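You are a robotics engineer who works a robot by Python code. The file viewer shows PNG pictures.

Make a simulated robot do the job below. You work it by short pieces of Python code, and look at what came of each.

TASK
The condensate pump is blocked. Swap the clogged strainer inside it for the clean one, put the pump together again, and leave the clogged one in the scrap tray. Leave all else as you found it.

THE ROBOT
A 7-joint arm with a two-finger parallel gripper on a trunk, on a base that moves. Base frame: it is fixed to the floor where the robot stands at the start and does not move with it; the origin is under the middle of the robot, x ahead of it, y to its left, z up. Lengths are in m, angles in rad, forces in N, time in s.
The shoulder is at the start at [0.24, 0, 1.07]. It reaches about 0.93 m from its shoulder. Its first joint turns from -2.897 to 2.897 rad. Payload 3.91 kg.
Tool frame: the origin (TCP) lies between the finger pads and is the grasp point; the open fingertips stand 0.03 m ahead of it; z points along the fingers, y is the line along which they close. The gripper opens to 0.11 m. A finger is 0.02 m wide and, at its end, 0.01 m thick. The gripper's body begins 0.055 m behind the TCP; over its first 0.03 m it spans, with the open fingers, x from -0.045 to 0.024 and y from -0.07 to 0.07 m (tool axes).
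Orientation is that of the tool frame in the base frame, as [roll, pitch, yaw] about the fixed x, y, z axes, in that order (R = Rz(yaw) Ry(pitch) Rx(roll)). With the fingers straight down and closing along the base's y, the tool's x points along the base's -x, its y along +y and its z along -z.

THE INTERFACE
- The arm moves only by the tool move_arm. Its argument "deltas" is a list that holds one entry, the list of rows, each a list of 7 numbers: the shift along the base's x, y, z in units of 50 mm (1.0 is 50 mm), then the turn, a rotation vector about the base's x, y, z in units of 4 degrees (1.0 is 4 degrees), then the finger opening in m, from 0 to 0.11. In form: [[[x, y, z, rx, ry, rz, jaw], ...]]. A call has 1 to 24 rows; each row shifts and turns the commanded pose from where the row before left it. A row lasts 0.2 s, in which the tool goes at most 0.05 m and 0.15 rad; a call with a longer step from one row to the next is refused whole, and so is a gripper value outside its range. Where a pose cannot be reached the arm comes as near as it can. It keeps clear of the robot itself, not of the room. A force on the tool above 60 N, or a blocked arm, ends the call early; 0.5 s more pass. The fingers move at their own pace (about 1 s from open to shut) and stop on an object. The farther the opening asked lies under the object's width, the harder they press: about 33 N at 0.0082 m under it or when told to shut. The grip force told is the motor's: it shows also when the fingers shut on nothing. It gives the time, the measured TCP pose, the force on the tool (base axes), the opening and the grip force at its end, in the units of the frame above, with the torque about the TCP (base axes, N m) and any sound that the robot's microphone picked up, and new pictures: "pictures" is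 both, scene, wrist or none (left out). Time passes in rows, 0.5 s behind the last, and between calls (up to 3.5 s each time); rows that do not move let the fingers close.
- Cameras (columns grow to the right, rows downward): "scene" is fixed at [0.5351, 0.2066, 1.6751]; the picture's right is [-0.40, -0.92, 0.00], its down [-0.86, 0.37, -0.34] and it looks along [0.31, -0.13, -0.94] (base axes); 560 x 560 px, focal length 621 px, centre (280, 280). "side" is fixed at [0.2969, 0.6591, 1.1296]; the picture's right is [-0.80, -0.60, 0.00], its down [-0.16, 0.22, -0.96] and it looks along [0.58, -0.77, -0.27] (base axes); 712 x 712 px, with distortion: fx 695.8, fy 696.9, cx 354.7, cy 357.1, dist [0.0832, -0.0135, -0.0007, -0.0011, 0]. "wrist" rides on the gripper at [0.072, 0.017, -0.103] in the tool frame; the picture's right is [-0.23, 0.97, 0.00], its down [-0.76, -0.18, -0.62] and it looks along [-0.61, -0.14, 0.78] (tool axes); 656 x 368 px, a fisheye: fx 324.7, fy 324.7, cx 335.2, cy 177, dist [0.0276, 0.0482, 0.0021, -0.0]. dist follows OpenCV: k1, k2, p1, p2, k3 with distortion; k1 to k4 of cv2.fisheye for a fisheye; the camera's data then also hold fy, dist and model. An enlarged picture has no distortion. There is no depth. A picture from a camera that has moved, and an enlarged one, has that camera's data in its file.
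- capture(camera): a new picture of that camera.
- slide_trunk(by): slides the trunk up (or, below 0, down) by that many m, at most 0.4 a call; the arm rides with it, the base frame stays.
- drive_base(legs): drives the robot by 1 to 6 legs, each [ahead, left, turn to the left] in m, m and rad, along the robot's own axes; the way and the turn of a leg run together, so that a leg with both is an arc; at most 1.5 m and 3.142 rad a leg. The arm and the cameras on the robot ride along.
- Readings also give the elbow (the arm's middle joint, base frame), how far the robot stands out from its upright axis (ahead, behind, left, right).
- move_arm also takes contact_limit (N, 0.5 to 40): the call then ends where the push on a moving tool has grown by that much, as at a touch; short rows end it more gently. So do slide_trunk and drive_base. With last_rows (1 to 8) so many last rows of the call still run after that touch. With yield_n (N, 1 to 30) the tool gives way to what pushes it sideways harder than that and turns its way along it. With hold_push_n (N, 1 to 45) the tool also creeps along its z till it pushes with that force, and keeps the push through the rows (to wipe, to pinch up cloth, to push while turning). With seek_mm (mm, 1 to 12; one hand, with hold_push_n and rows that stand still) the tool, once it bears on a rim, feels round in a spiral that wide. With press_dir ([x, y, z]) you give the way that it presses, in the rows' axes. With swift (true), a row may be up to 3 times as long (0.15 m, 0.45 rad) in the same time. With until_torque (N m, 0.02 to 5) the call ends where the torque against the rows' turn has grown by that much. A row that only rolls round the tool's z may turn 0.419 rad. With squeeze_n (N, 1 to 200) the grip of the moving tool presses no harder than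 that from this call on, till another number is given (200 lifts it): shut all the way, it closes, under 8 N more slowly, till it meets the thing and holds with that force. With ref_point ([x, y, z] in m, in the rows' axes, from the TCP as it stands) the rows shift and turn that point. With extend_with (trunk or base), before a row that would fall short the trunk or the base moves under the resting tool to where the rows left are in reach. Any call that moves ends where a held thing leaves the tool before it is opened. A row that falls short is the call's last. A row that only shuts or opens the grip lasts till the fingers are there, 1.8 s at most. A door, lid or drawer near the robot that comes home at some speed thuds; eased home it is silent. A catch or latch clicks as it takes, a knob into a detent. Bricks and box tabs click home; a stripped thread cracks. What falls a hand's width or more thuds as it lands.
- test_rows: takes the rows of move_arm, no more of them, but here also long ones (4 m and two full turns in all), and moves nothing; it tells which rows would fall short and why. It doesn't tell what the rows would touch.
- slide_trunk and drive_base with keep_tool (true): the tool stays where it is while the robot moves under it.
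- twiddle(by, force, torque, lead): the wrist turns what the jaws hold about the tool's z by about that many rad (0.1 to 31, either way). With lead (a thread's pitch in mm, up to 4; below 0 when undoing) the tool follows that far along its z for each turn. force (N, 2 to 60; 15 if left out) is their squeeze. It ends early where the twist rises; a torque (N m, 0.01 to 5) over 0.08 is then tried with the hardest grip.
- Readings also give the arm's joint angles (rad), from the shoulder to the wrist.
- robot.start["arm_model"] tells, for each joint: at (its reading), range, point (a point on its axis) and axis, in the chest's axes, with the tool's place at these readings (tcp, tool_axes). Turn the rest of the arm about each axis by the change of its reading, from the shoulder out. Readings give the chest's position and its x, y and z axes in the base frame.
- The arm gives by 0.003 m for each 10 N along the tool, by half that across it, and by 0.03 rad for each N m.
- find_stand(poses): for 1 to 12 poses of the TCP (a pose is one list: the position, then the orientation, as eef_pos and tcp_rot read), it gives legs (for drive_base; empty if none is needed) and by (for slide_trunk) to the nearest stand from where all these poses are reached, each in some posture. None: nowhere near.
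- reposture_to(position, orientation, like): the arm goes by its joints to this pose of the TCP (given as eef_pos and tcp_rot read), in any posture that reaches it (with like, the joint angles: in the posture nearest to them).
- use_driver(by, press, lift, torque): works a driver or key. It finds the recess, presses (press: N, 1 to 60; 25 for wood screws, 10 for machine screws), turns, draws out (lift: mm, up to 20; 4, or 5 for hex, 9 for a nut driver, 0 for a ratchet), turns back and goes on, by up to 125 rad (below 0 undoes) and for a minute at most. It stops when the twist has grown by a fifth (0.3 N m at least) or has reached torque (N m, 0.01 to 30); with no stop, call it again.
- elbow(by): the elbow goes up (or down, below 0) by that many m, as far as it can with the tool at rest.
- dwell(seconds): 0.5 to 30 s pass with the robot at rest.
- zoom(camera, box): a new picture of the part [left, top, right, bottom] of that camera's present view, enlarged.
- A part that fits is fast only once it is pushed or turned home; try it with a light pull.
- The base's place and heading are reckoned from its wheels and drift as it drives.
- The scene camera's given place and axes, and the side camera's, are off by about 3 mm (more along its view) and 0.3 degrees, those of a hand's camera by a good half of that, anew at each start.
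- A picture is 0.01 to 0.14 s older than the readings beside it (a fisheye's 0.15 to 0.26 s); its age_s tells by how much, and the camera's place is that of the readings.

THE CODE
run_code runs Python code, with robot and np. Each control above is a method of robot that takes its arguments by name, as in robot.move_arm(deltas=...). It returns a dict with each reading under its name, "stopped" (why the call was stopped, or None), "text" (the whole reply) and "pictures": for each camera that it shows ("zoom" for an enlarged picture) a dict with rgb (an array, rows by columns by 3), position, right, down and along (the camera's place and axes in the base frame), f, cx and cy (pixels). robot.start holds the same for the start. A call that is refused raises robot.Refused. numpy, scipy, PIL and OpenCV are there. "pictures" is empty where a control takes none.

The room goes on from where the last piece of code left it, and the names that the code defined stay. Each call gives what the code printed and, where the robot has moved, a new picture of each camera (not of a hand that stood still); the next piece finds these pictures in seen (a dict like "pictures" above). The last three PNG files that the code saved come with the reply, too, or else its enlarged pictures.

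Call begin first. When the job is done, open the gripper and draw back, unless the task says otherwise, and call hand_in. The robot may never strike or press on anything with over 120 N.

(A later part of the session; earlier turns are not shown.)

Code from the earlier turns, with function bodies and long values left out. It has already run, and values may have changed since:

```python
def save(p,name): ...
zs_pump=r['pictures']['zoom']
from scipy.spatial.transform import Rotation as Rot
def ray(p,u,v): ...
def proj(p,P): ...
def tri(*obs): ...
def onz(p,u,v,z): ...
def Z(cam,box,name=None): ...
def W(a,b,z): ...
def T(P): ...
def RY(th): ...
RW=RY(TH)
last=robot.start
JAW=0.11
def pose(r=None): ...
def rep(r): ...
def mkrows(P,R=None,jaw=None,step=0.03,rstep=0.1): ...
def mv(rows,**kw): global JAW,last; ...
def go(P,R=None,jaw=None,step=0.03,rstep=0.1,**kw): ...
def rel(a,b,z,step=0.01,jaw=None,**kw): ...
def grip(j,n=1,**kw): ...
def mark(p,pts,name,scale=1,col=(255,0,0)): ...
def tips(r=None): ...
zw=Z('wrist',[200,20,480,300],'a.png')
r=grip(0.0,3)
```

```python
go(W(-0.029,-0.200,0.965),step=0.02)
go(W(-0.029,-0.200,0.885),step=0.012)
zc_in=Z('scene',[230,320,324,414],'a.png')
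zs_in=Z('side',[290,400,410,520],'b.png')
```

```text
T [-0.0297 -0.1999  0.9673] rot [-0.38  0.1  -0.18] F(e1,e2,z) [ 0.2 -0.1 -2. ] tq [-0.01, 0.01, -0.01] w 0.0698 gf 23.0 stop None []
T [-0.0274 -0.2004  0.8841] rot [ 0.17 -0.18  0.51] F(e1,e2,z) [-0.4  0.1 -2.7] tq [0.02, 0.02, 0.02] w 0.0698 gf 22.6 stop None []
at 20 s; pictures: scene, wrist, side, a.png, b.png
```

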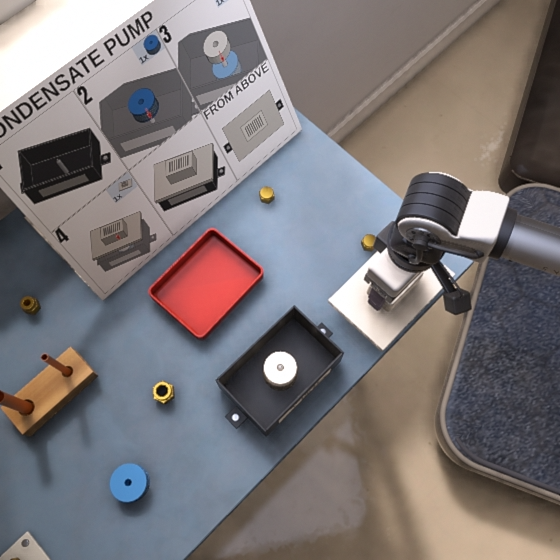

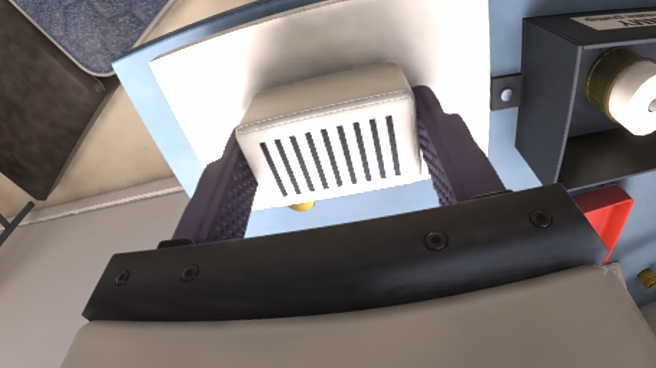

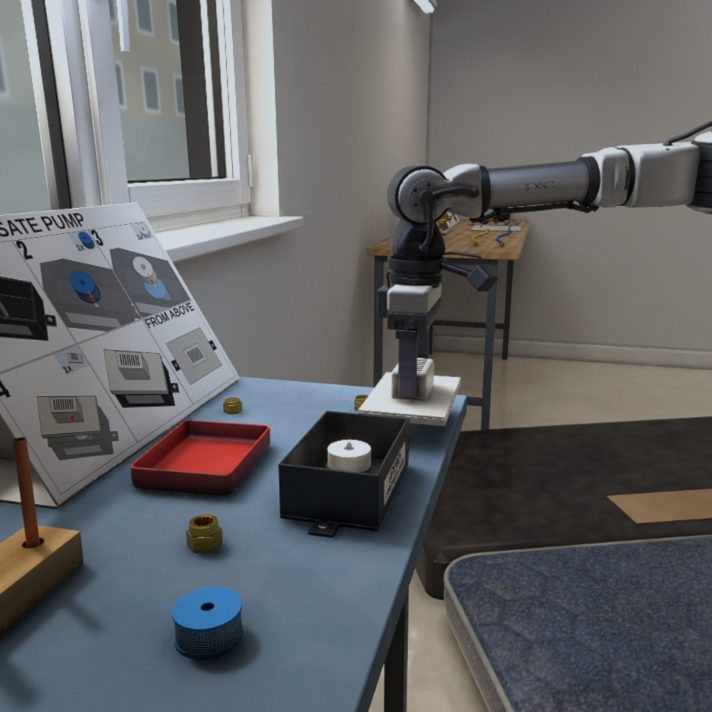

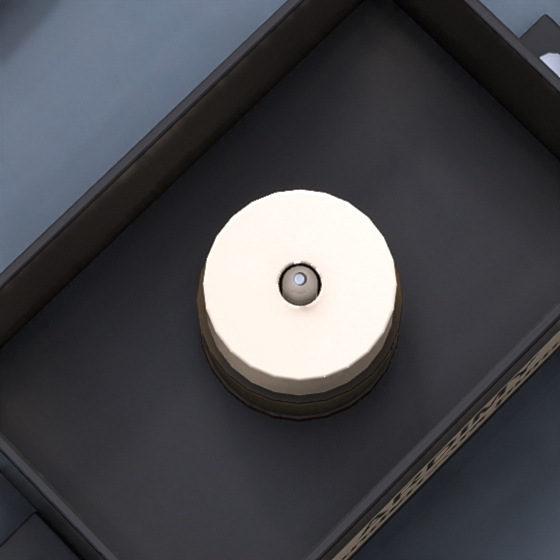

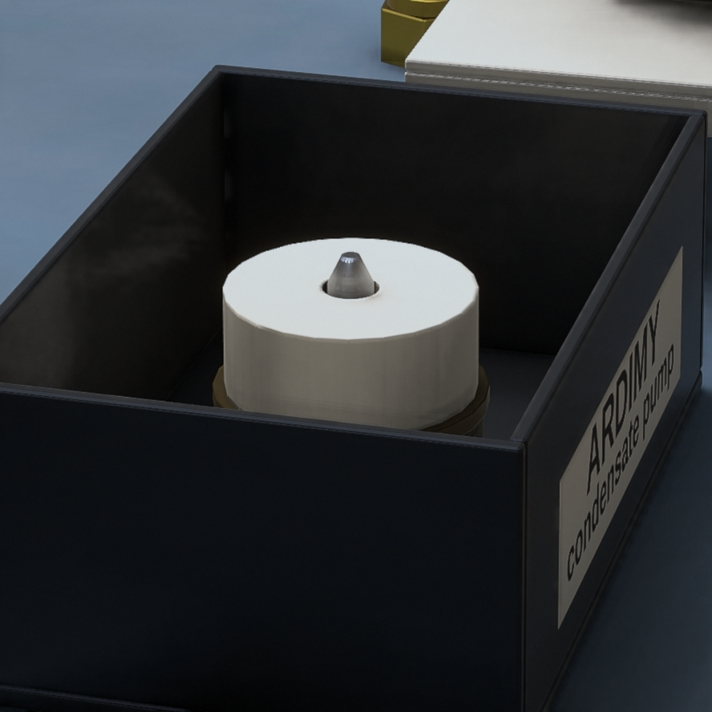

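```python
go(W(-0.029,-0.200,0.860),step=0.006)
rel(0,0,-0.02,step=0.002,contact_limit=3)
grip(0.0,3)
print(last['text'])
z=Z('side',[350,340,480,470],'b.png')
P,e=tri((zc_in,300,279),(zs_in,350,254)); print('tip',T(P),e)
P,e=tri((zc_in,300,285),(zs_in,351,288)); print('float top',T(P),e)
print('float d',np.linalg.norm(onz(zc_in,203,285,P[2])-onz(zc_in,397,285,P[2])), 'hole',np.linalg.norm(onz(zc_in,278,285,P[2])-onz(zc_in,322,285,P[2])),'post',np.linalg.norm(onz(zc_in,282,285,P[2])-onz(zc_in,318,285,P[2])))
```

```text
T [-0.0276 -0.1998  0.8602] rot [-0.   -0.06 -0.01] F(e1,e2,z) [-0.6  0.3 -3. ] tq [-0.02, 0.01, 0.0] w 0.0698 gf 22.6 stop None []
T [-0.0292 -0.1993  0.8498] rot [-0.   -0.06 -0.01] F(e1,e2,z) [ 0.6  0.3 -1.9] tq [0.02, -0.02, 0.03] w 0.0698 gf 23.2 stop stopped in row 8: the force on the tool changed by as much as was asked; the commanded pose now lies on the row's line, as far along as the tool got []
T [-0.0291 -0.1993  0.8498] rot [-0.   -0.06 -0.01] F(e1,e2,z) [-0.8 -0.1 -2.5] tq [0.0, 0.0, 0.05] w 0.0698 gf 22.9 stop None [('mean force', [-0.04, 0.29, -2.13])]
clock: 24.1
eef_pos: [0.7383, -0.0584, 0.8498]
tcp_rot: [3.142, 0.001, -2.77]
ft_force: [-0.7, -0.4, -2.5]
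mean force: [-0.04, 0.29, -2.13]
ft_torque: [0.0, 0.0, 0.05]
gripper_width: 0.0698
finger_force: 22.9
joint angles: [1.014, 1.649, -1.669, 1.805, -1.517, 1.456, -2.73]
elbow: [0.4603, -0.2856, 1.0941]
joints allow a turn about the tool's z of: [5.76, -0.175]
trunk travel left (down, up): [-0.584, 0.099]
robot x, y, heading: [0.0026, 0.0015, -0.002]
stands out: [0.79, 0.34, 0.34, 0.358]
chest position: [0.1399, -0.0006, 1.0685]
chest axes: [[1.0, 0.0, -0.0002], [0.0, 1.0, 0.0], [0.0002, 0.0, 1.0]]
tip [0.     0.     0.8551] [0.1, 0.1]
float top [-0.0001  0.      0.8489] [0.2, 0.2]
float d 0.04381465172501847 hole 0.009937343690210347 post 0.008130553928353903
at 24 s; pictures: scene, wrist, side, b.png
```

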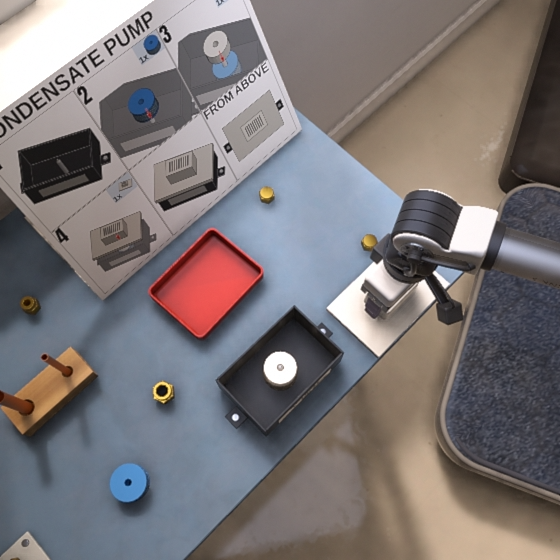

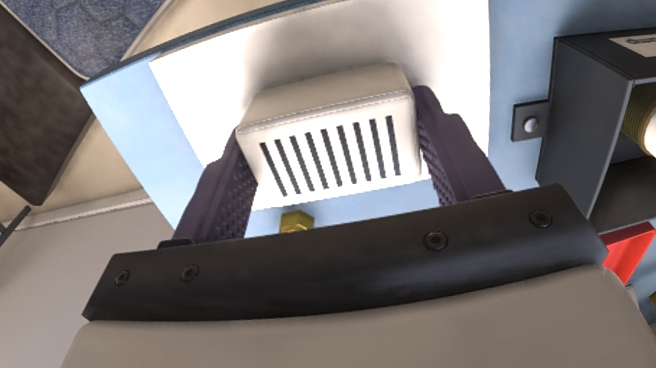

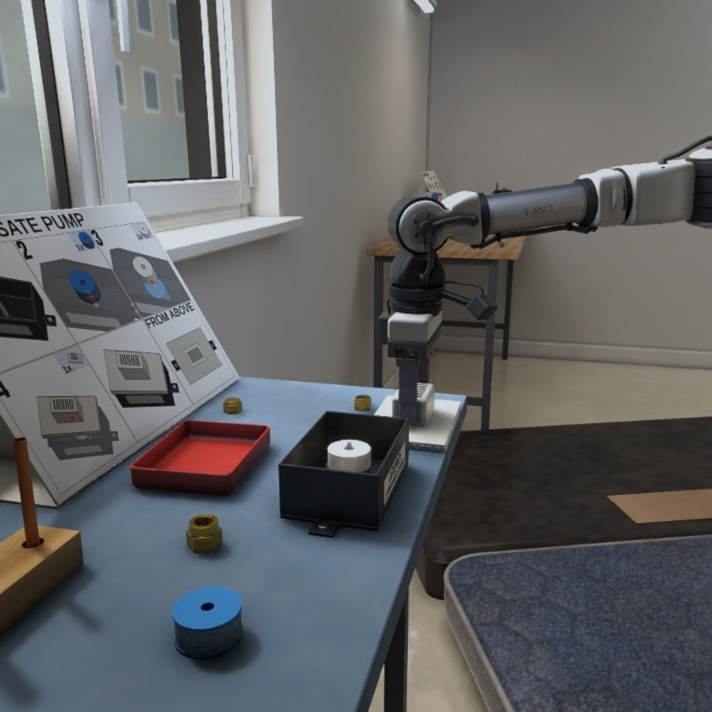

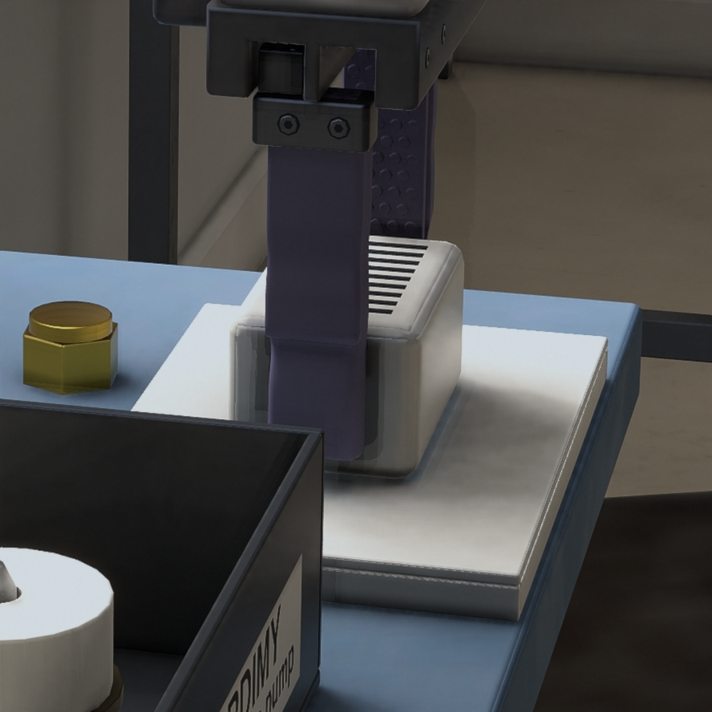

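```python
rel(0,0,-0.0007); grip(0.0,2)
LID_PARK=pose()
grip(0.09); grip(0.09,2)
rel(0,0,0.10,step=0.015)
go(W(0.0005,-0.005,0.95),jaw=0.066,step=0.025)
go(W(0.0005,-0.005,0.905),step=0.012)
grip(0.066,2)
zw=Z('wrist',[230,0,430,200],'a.png')
zs=Z('side',[290,380,410,500],'b.png')
```

```text
T [-0.029  -0.1994  0.8497] rot [-0.   -0.06 -0.01] F(e1,e2,z) [-0.   0.2 -2.5] tq [-0.04, -0.01, -0.04] w 0.0698 gf 22.9 stop None []
T [-0.0291 -0.1993  0.8497] rot [ 0.04 -0.17 -0.01] F(e1,e2,z) [ 0.3 -0.4 -0.8] tq [-0.06, -0.05, 0.0] w 0.0698 gf 23.0 stop None [('mean force', [-0.1, -0.05, -0.56])]
T [-0.0295 -0.1994  0.8491] rot [-0.   -0.06 -0.01] F(e1,e2,z) [ 0.1 -0.  -0.8] tq [0.01, -0.02, 0.0] w 0.0899 gf 0.0 stop None [('mean force', [-0.09, 0.24, 0.09])]
T [-0.0295 -0.1993  0.8491] rot [ 0.04 -0.17 -0.01] F(e1,e2,z) [ 0.8 -1.1  0.1] tq [-0.01, -0.03, 0.01] w 0.0899 gf 0.1 stop None [('mean force', [-0.25, 0.15, 0.33])]
T [-0.0302 -0.2     0.9498] rot [ 0.04 -0.17 -0.01] F(e1,e2,z) [ 0.2 -0.2  0.9] tq [-0.04, 0.0, -0.02] w 0.0899 gf 0.1 stop None []
T [-0.0007 -0.0038  0.9481] rot [-0.13  0.07 -0.12] F(e1,e2,z) [ 0.6 -0.1  0.9] tq [0.02, 0.0, -0.03] w 0.066 gf 0.0 stop None []
T [ 0.0014 -0.0069  0.9056] rot [-0.1   0.21 -0.12] F(e1,e2,z) [0.8 0.2 1. ] tq [0.0, 0.01, 0.0] w 0.066 gf 0.1 stop None []
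T [ 0.0014 -0.0069  0.9059] rot [-0.06  0.1  -0.12] F(e1,e2,z) [ 0.2 -0.2 -0.4] tq [-0.01, 0.02, -0.03] w 0.066 gf 0.1 stop None [('mean force', [-0.38, 0.39, -0.23])]
at 32 s; pictures: scene, wrist, side, a.png, b.png
```

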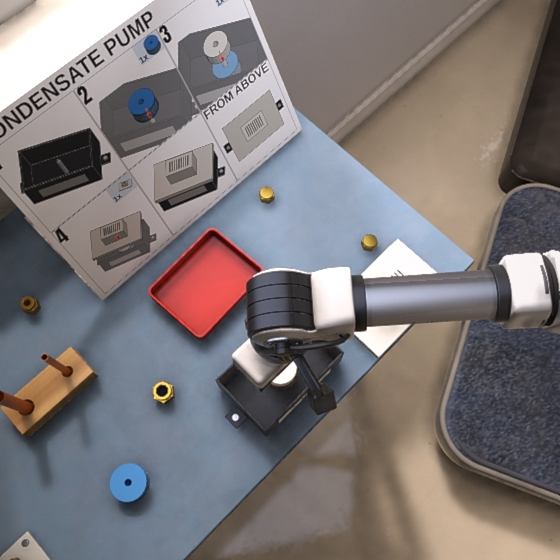

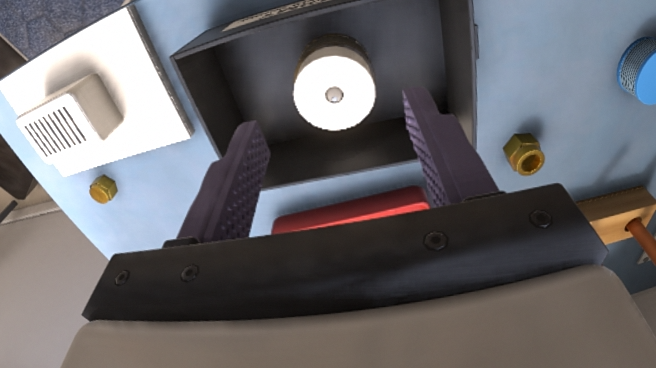

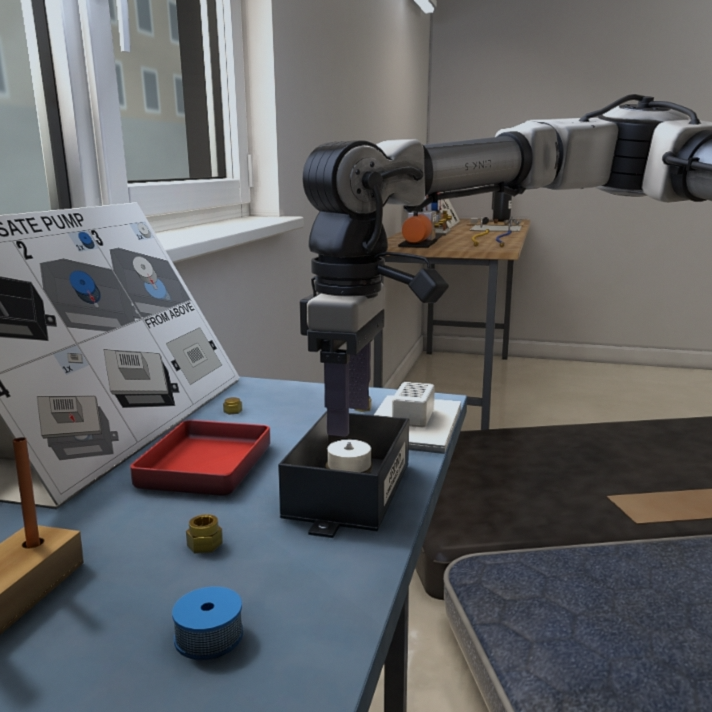

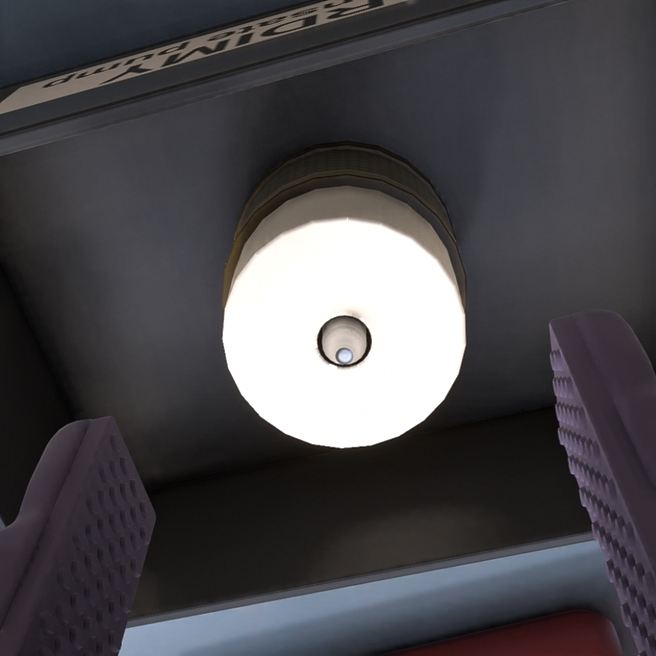

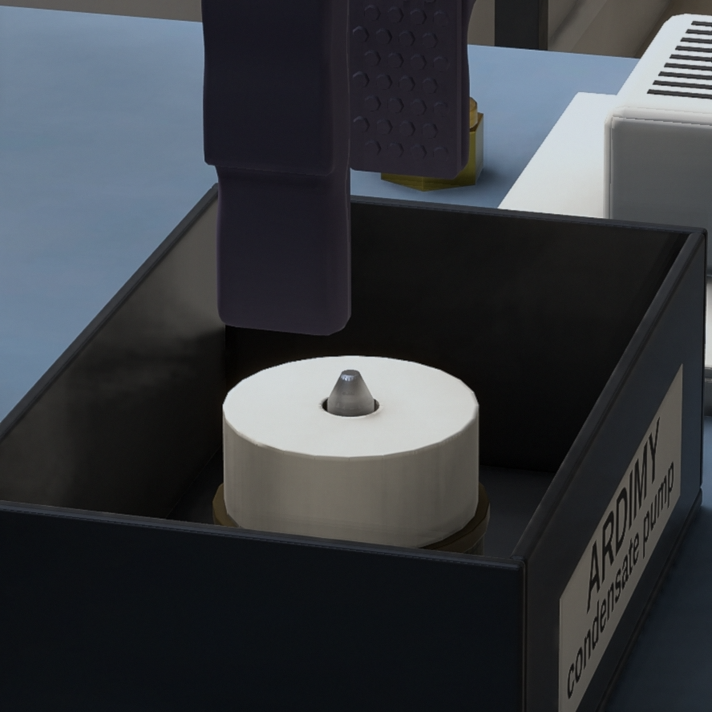

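```python
P,e=tri((zw,345,355),(zs,350,372)); print('tip',T(P),e)
P,e=tri((zw,344.5,340.5),(zs,351,406)); print('float',T(P),e)
def fine(P,R=None,tol=0.0004,n=5,gain=0.8,**kw):
    for i in range(n):
        p,Rc=pose(); d=np.array(P)-p
        rv=Rot.from_matrix((RW if R is None else R)@Rc.T).as_rotvec()
        if np.abs(d).max()<tol and np.linalg.norm(rv)<0.005: break
        if np.linalg.norm(rv)<0.004: rv*=0
        mv([list(gain*d/0.05)+list(gain*np.degrees(rv)/4)+[JAW],[0,0,0,0,0,0,JAW]],**kw)
        if last['stopped']: break
go(W(0.0005,-0.0055,0.863),step=0.006,contact_limit=4)
fine(W(0.0005,-0.0055,0.8615))
grip(0.054); grip(0.054,2)
zw=Z('wrist',[230,30,430,230],'a.png')
zs=Z('side',[290,380,410,500],'b.png')
```

```text
tip [ 0.0004 -0.0055  0.8523] [1.2, 1.2]
float [ 0.0003 -0.0056  0.846 ] [1.1, 1.1]
T [ 0.0016 -0.0032  0.8627] rot [-0.06  0.1  -0.12] F(e1,e2,z) [0.6 0.2 0.8] tq [0.0, 0.02, 0.03] w 0.066 gf 0.2 stop None []
T [ 0.0005 -0.0073  0.8618] rot [-0.06  0.1  -0.12] F(e1,e2,z) [ 0.2 -0.2 -0.4] tq [0.0, 0.01, 0.0] w 0.066 gf 0.1 stop None []
T [ 0.0004 -0.0045  0.8612] rot [-0.06  0.1  -0.12] F(e1,e2,z) [-1.4  0.1  0.4] tq [-0.03, -0.01, 0.02] w 0.066 gf 0.1 stop None []
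T [ 0.0014 -0.0059  0.8613] rot [-0.06  0.1  -0.12] F(e1,e2,z) [0.1 0.5 0. ] tq [-0.06, 0.0, 0.04] w 0.066 gf 0.1 stop None []
T [ 0.0005 -0.0059  0.8612] rot [-0.06  0.1  -0.12] F(e1,e2,z) [ 0.8 -0.1 -0.3] tq [-0.01, 0.01, 0.03] w 0.066 gf 0.0 stop None []
T [ 0.0006 -0.0059  0.8612] rot [-0.06  0.1  -0.12] F(e1,e2,z) [ 0.4  0.2 -0.1] tq [-0.02, 0.01, 0.01] w 0.0535 gf 0.0 stop None [('mean force', [-0.06, 0.31, 0.13])]
T [ 0.0006 -0.0059  0.8612] rot [-0.06  0.1  -0.12] F(e1,e2,z) [-0.5  0.5 -0.1] tq [-0.01, 0.01, 0.0] w 0.0535 gf 0.1 stop None [('mean force', [-0.09, -0.04, -0.15])]
at 37 s; pictures: scene, wrist, side, a.png, b.png
```

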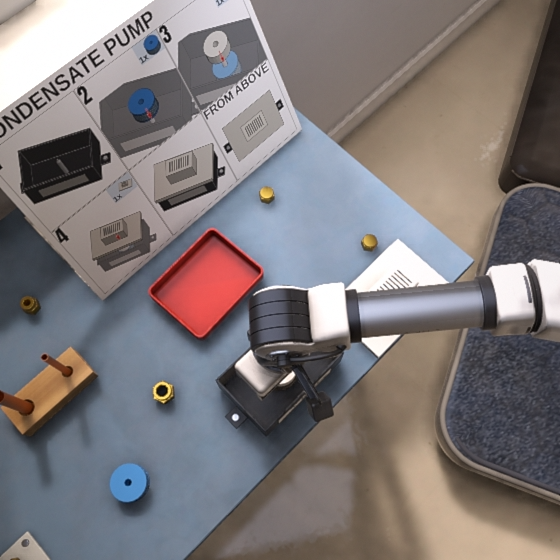

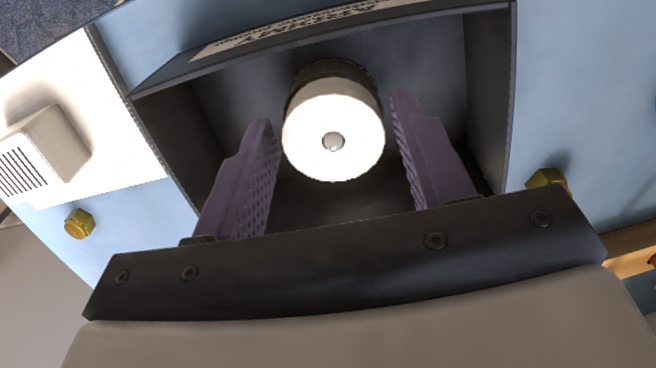

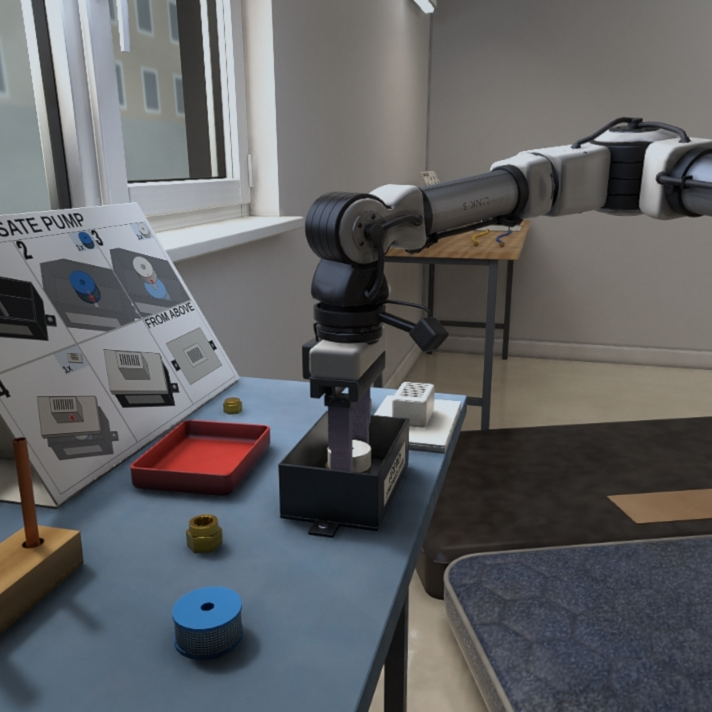

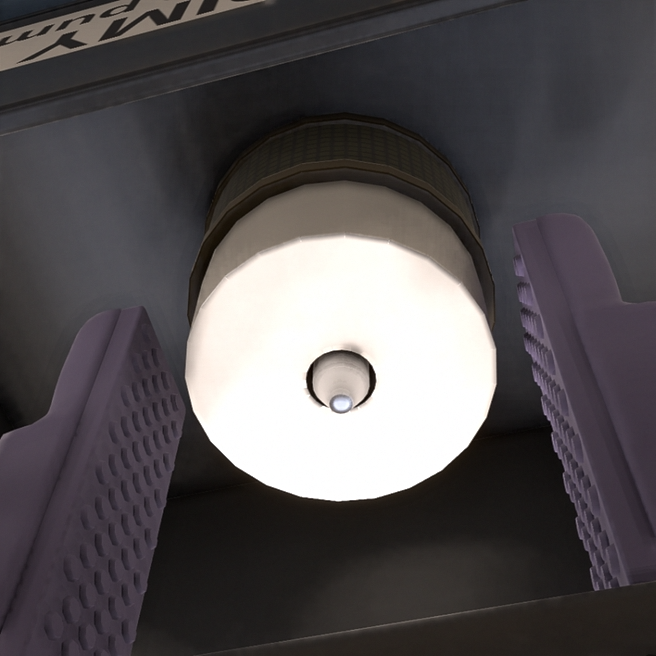

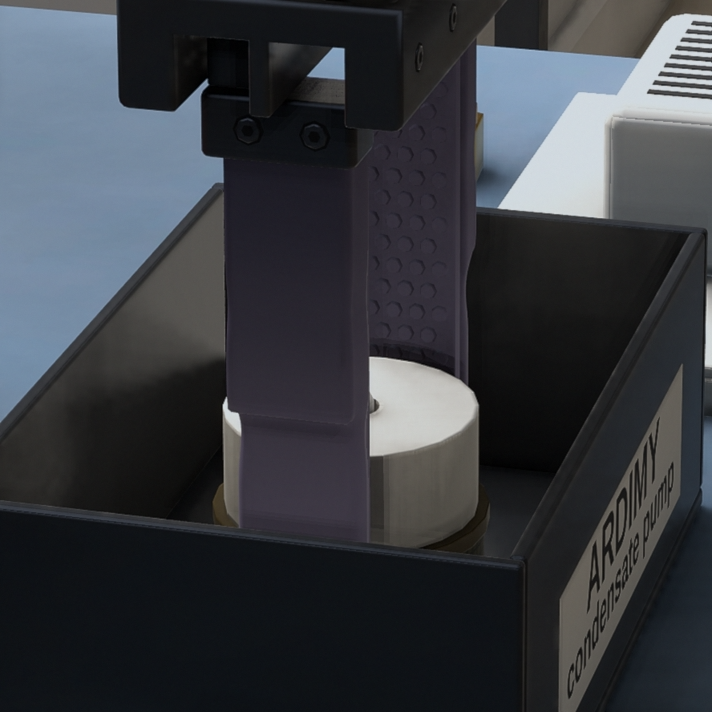

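```python
zw_pre=zw
grip(0.0,1,squeeze_n=12); grip(0.0,4)
FL_POSE=pose()
zw_fl=Z('wrist',[230,30,430,230],'a.png')
```

```text
T [ 0.0006 -0.0059  0.8612] rot [-0.06  0.1  -0.12] F(e1,e2,z) [ 0.3  1.1 -0.2] tq [0.02, 0.02, 0.01] w 0.0434 gf 10.2 stop None [('mean force', [0.16, 0.06, -0.08])]
T [ 0.0006 -0.0059  0.8612] rot [-0.06  0.1  -0.12] F(e1,e2,z) [-0.4 -0.1  0. ] tq [-0.02, -0.01, -0.04] w 0.0434 gf 10.1 stop None [('mean force', [0.0, -0.02, -0.03])]
at 40 s; pictures: scene, wrist, side, a.png
```

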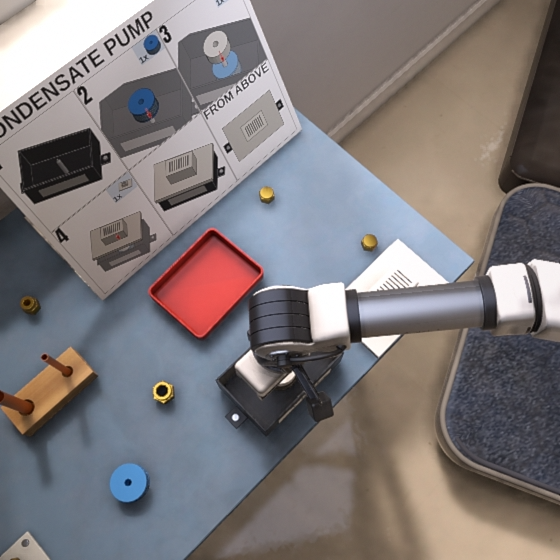

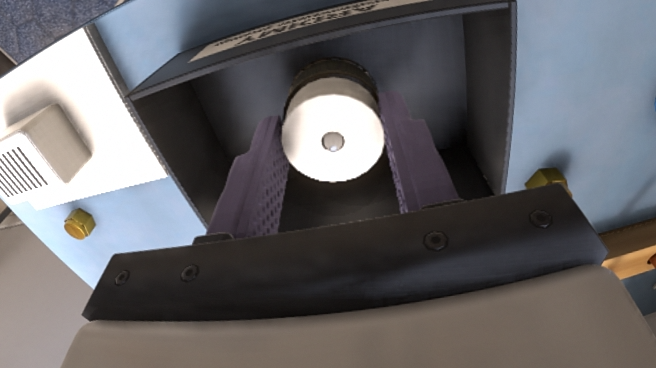

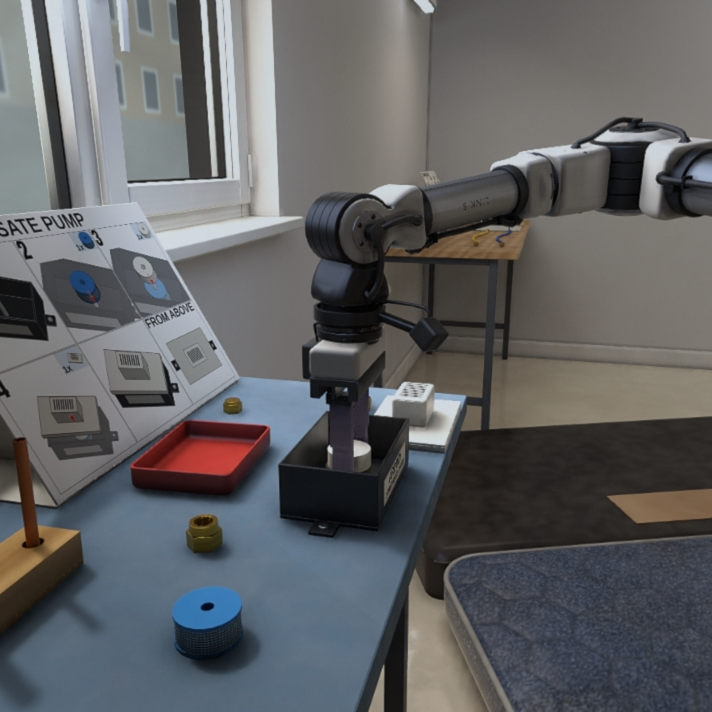

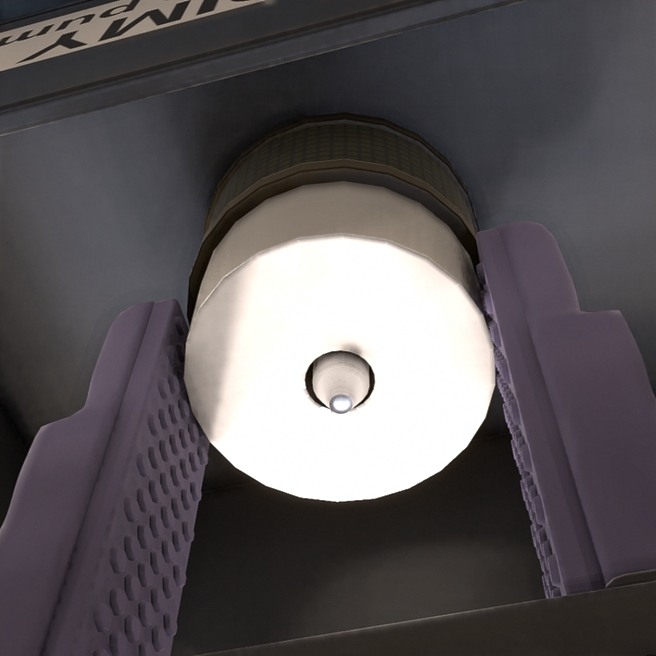

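```python
rel(0,0,0.032,step=0.003,contact_limit=6)
if not last['stopped']:
    rel(0,0,0.04,step=0.008)
    grip(0.0,3)
zw=Z('wrist',[230,30,430,230],'a.png')
zs=Z('side',[290,380,410,500],'b.png')
```

```text
T [ 0.0002 -0.006   0.8938] rot [-0.06  0.1  -0.12] F(e1,e2,z) [ 0.7 -0.5 -0.7] tq [-0.01, -0.01, 0.0] w 0.0434 gf 9.9 stop None []
T [ 0.0005 -0.0054  0.9348] rot [-0.06  0.1  -0.12] F(e1,e2,z) [ 0.4 -0.5 -0.2] tq [0.03, 0.01, 0.02] w 0.0434 gf 9.6 stop None []
T [ 0.0004 -0.0054  0.9346] rot [-0.06  0.1  -0.12] F(e1,e2,z) [-0.1 -0.4  0.3] tq [0.03, -0.03, -0.03] w 0.0434 gf 10.0 stop None [('mean force', [-0.06, 0.18, -0.06])]
at 45 s; pictures: scene, wrist, side, a.png, b.png
```

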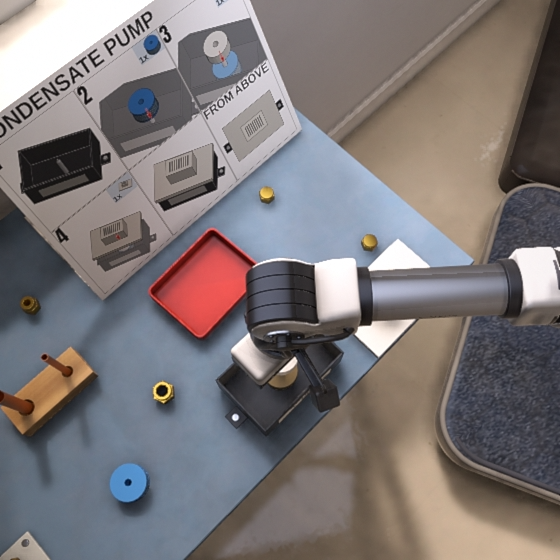

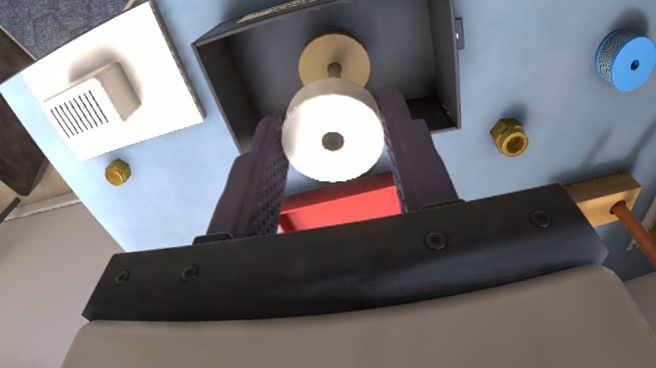

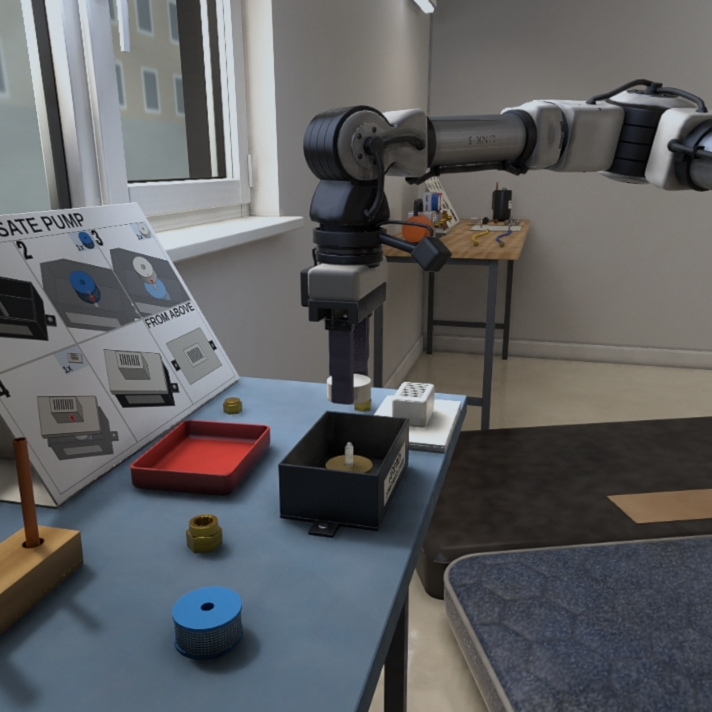

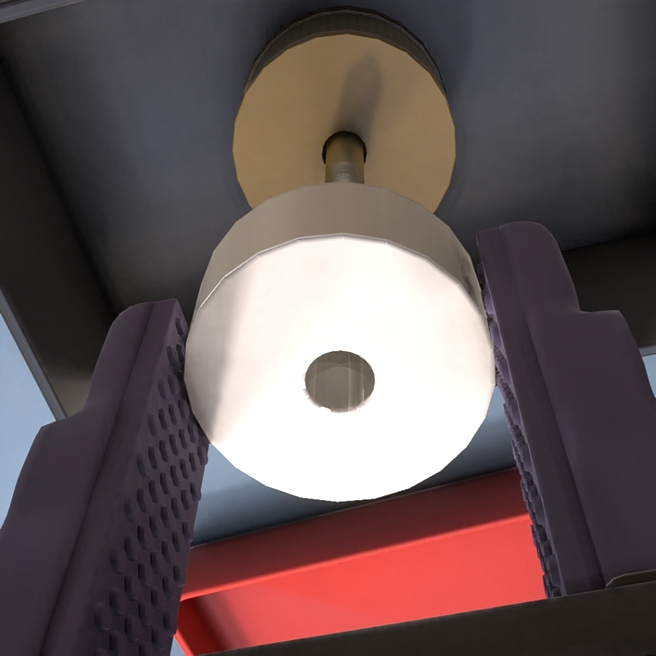

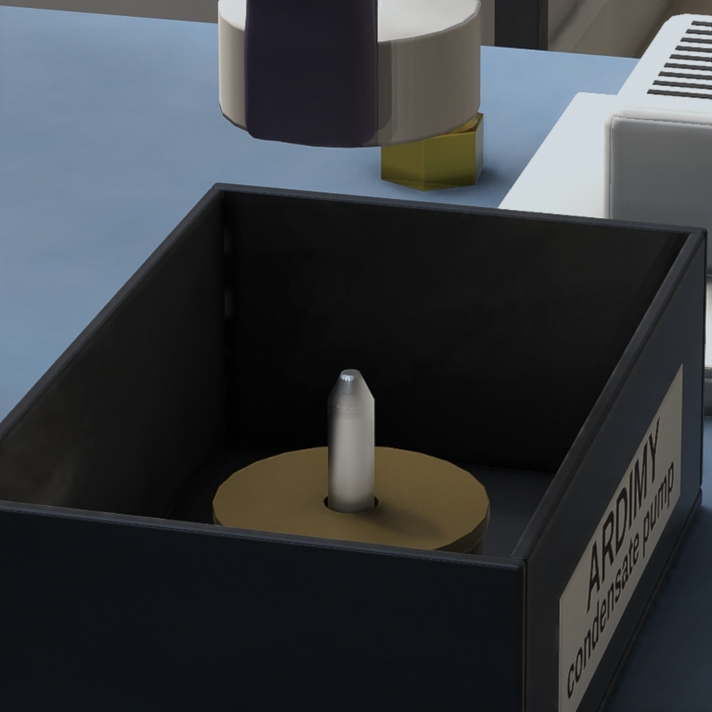

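```python
go(W(-0.022,0.160,0.934),step=0.02)
go(W(-0.022,0.160,0.848),step=0.012)
fine(W(-0.022,0.160,0.843),tol=0.001,n=2)
rel(0,0,-0.014,step=0.0015,contact_limit=2.5)
grip(0.0,3)
zs=Z('side',[240,470,380,610],'b.png')
```

```text
T [-0.0212  0.1603  0.9327] rot [ 0.35 -0.17 -0.12] F(e1,e2,z) [0.4 0.6 0.3] tq [0.01, 0.01, -0.03] w 0.0434 gf 10.1 stop None []
T [-0.0244  0.1587  0.8467] rot [-0.12  0.2   0.45] F(e1,e2,z) [-0.3  0.2  0.8] tq [-0.01, 0.03, 0.0] w 0.0434 gf 10.0 stop None []
T [-0.0207  0.1612  0.845 ] rot [-0.16  0.31 -0.01] F(e1,e2,z) [-0.3  0.2  1. ] tq [0.0, -0.01, 0.01] w 0.0434 gf 9.8 stop None []
T [-0.0224  0.1595  0.8435] rot [ 0.08 -0.46 -0.12] F(e1,e2,z) [ 0.1  0.9 -0.8] tq [0.01, -0.02, -0.03] w 0.0434 gf 9.7 stop None []
T [-0.0221  0.1591  0.8346] rot [ 0.06 -0.41 -0.12] F(e1,e2,z) [-0.1  0.   1.1] tq [0.0, 0.0, 0.02] w 0.0434 gf 9.8 stop stopped in row 9: the force on the tool changed by as much as was asked; the commanded pose now lies on the row's line, as far along as the tool got []
T [-0.0222  0.1591  0.8346] rot [ 0.08 -0.46 -0.12] F(e1,e2,z) [-0.5 -0.5  0.2] tq [0.02, -0.01, -0.01] w 0.0434 gf 10.0 stop None [('mean force', [-0.21, -0.3, -0.04])]
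at 53 s; pictures: scene, wrist, side, b.png
```

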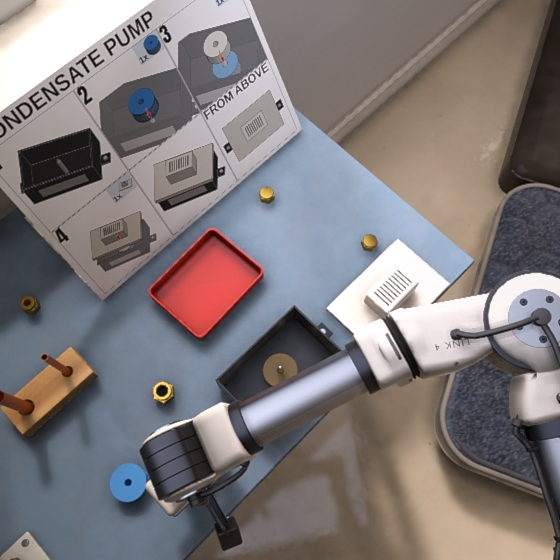

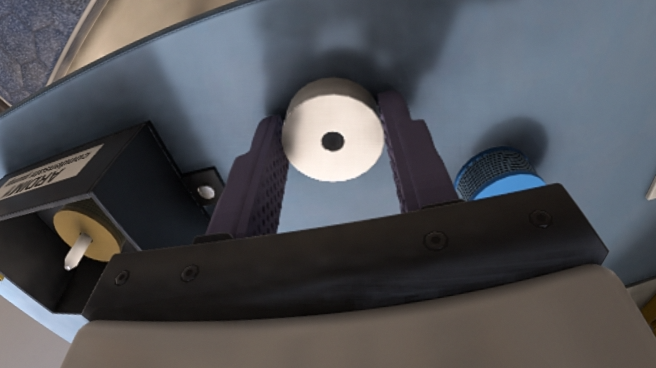

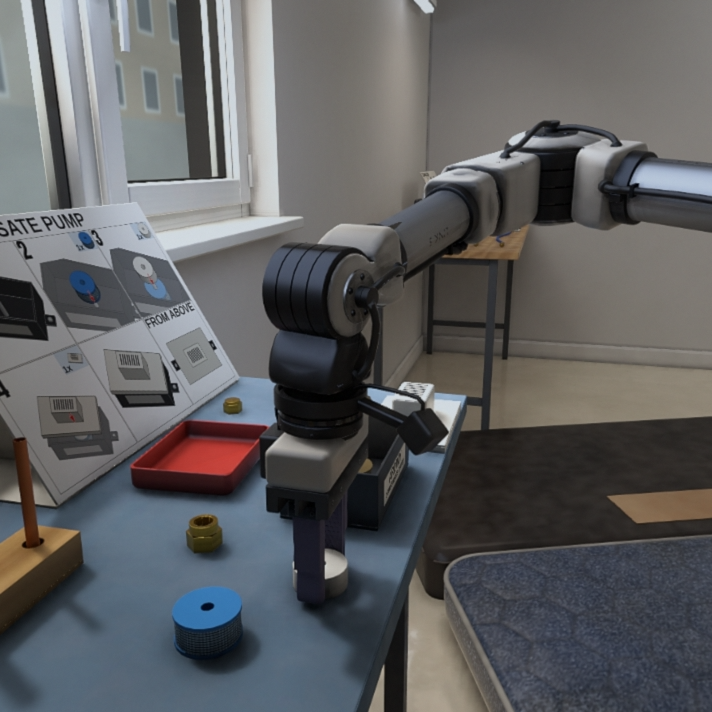

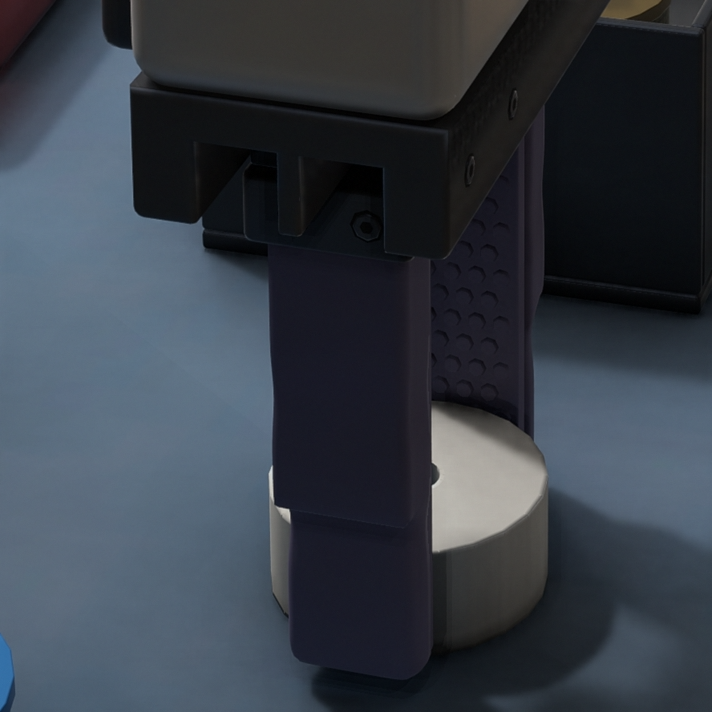

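```python
FL_PARK=pose()
grip(0.062); grip(0.062,2)
rel(0,0,0.09,step=0.012)
go(W(0.0005,-0.0057,0.925),jaw=0.068,step=0.02)
fine(W(0.0005,-0.0057,0.90),tol=0.001,n=3,gain=0.9)
go(W(0.0005,-0.0057,0.842),step=0.005,contact_limit=4)
if not last['stopped']:
    fine(W(0.0005,-0.0057,0.8385),gain=0.6,contact_limit=4)
grip(0.057); grip(0.057,2)
zw=Z('wrist',[230,30,430,230],'a.png')
zs=Z('side',[290,380,410,500],'b.png')
```

```text
T [-0.0221  0.1591  0.8345] rot [ 0.08 -0.46 -0.12] F(e1,e2,z) [-0.5 -0.4  0.4] tq [-0.01, 0.01, 0.0] w 0.0623 gf 0.1 stop None [('mean force', [0.17, 0.34, -0.22])]
T [-0.0221  0.1591  0.8345] rot [ 0.08 -0.46 -0.12] F(e1,e2,z) [-0.4  0.3  0.3] tq [0.0, 0.0, -0.02] w 0.0623 gf 0.1 stop None [('mean force', [-0.25, 0.37, -0.24])]
T [-0.0215  0.1601  0.9226] rot [ 0.08 -0.46 -0.12] F(e1,e2,z) [-0.7 -0.9 -0.3] tq [0.0, -0.01, 0.01] w 0.0623 gf 0.2 stop None []
T [-0.0002 -0.0058  0.9267] rot [-0.03  0.17 -0.07] F(e1,e2,z) [ 0.3  0.1 -0.7] tq [-0.02, -0.02, 0.02] w 0.0683 gf 0.0 stop None []
T [-0.0005 -0.0069  0.9015] rot [-0.11  0.2  -0.07] F(e1,e2,z) [-0.2 -0.2 -0.1] tq [0.01, -0.02, 0.01] w 0.0683 gf 0.0 stop None []
T [ 0.0009 -0.0052  0.902 ] rot [-0.09  0.15 -0.07] F(e1,e2,z) [-0.5 -0.4 -0.2] tq [-0.02, 0.06, 0.01] w 0.0683 gf 0.0 stop None []
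T [ 0.0024 -0.0063  0.8989] rot [-0.09  0.15 -0.07] F(e1,e2,z) [ 0.3 -0.4  0.5] tq [-0.01, -0.03, 0.02] w 0.0683 gf 0.1 stop None []
T [-0.0024 -0.0052  0.8409] rot [0.27 0.04 0.39] F(e1,e2,z) [-1.  -0.  -0.6] tq [0.0, -0.01, 0.02] w 0.0683 gf 0.0 stop None []
T [-0.0004 -0.0055  0.8405] rot [ 0.27  0.04 -0.12] F(e1,e2,z) [ 0.   0.1 -0.1] tq [-0.01, -0.02, 0.01] w 0.0683 gf 0.1 stop None []
T [ 0.0009 -0.0045  0.8387] rot [-0.33 -0.19 -0.07] F(e1,e2,z) [ 0.3 -0.1  0.5] tq [-0.01, 0.0, 0.0] w 0.0683 gf 0.1 stop None []
T [ 0.0005 -0.0056  0.8375] rot [ 0.31 -0.06 -0.12] F(e1,e2,z) [-0.1  0.9  0.3] tq [0.0, -0.04, 0.0] w 0.0683 gf 0.0 stop None []
T [ 0.0014 -0.0049  0.8392] rot [-0.05  0.23 -0.07] F(e1,e2,z) [-0.1 -0.6  0.2] tq [-0.02, 0.01, 0.03] w 0.0683 gf 0.1 stop None []
T [ 0.0005 -0.0059  0.8399] rot [-0.05  0.23 -0.07] F(e1,e2,z) [-0.2  0.3 -0.1] tq [0.03, 0.01, 0.04] w 0.0683 gf 0.2 stop None []
T [ 0.0003 -0.0057  0.8398] rot [-0.17 -0.13  0.28] F(e1,e2,z) [-0.1  0.7 -1. ] tq [0.01, 0.02, 0.02] w 0.0592 gf 0.1 stop None [('mean force', [-0.09, 0.03, -0.06])]
T [ 0.0003 -0.0057  0.8398] rot [-0.17 -0.13  0.28] F(e1,e2,z) [ 0.1  0.5 -0.3] tq [-0.01, 0.01, 0.0] w 0.0619 gf 0.1 stop None [('mean force', [-0.12, -0.06, -0.09])]
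at 68 s; pictures: scene, wrist, side, a.png, b.png
```

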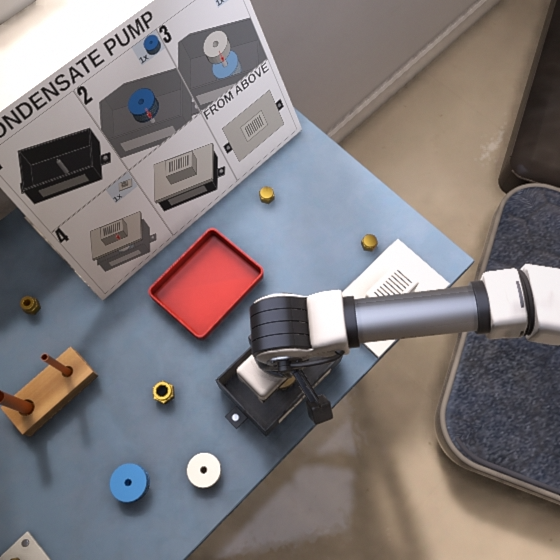

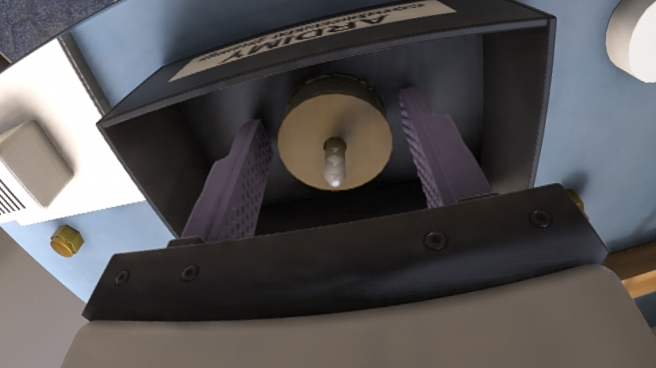

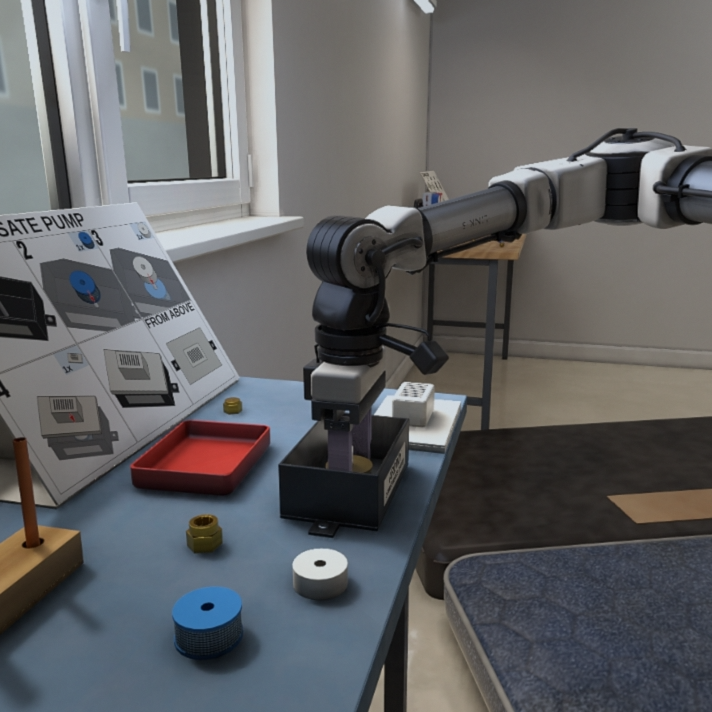

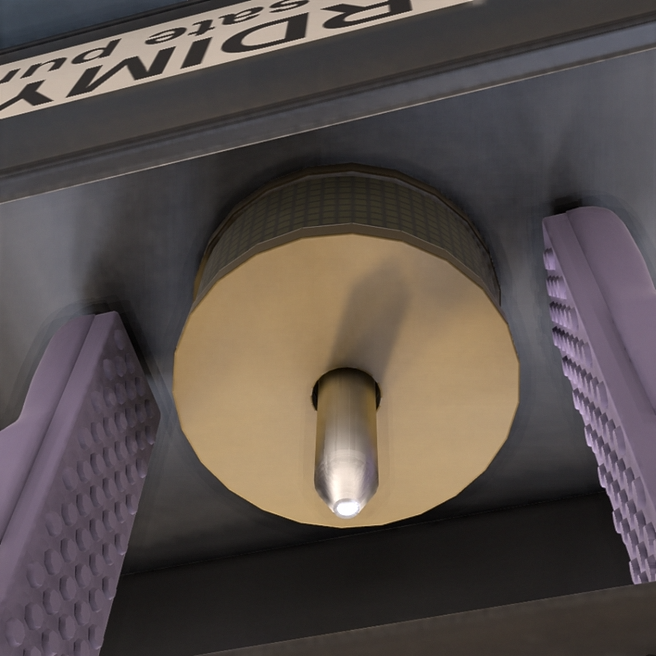

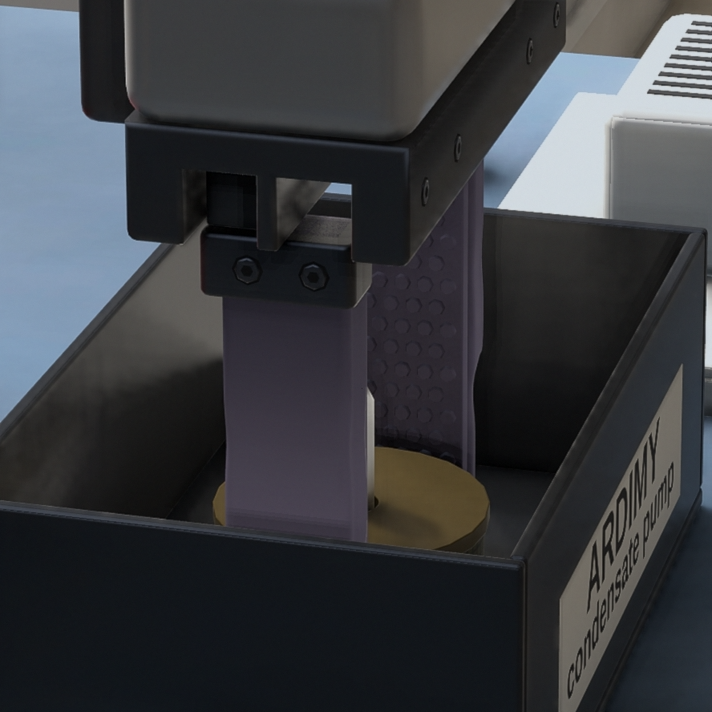

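```python
grip(0.0,1,squeeze_n=12); grip(0.0,4)
OLD_POSE=pose()
zw_old=Z('wrist',[230,30,430,230],'a.png')
rel(0,0,0.054,step=0.003,contact_limit=6)
if not last['stopped']:
    rel(0,0,0.03,step=0.008)
    grip(0.0,3)
zw=Z('wrist',[230,30,430,230],'b.png')
zs=Z('side',[290,380,410,500],'c.png')
```

```text
T [ 0.0004 -0.0056  0.8398] rot [-0.17 -0.13  0.28] F(e1,e2,z) [-0.2  0.8 -0.2] tq [-0.02, -0.02, -0.01] w 0.0475 gf 9.6 stop None [('mean force', [-0.09, 0.05, 0.04])]
T [ 0.0004 -0.0056  0.8398] rot [-0.17 -0.13  0.28] F(e1,e2,z) [ 0.2 -0.7  0.7] tq [0.03, 0.01, -0.05] w 0.0475 gf 10.0 stop None [('mean force', [0.2, 0.25, -0.04])]
T [-0.0003 -0.0074  0.8914] rot [-0.17 -0.13  0.28] F(e1,e2,z) [-0.3 -0.1 -0.8] tq [0.01, 0.0, -0.03] w 0.0475 gf 10.3 stop None []
T [ 0.0023 -0.0066  0.9233] rot [-0.17 -0.13  0.28] F(e1,e2,z) [-0.8  0.2 -0.6] tq [0.0, -0.01, 0.01] w 0.0475 gf 9.9 stop None []
T [ 0.0009 -0.0066  0.9237] rot [-0.17 -0.13  0.28] F(e1,e2,z) [ 0.4 -0.1  0.3] tq [0.04, 0.02, 0.01] w 0.0475 gf 9.5 stop None [('mean force', [-0.17, -0.32, -0.26])]
at 77 s; pictures: scene, wrist, side, a.png, b.png, c.png
```

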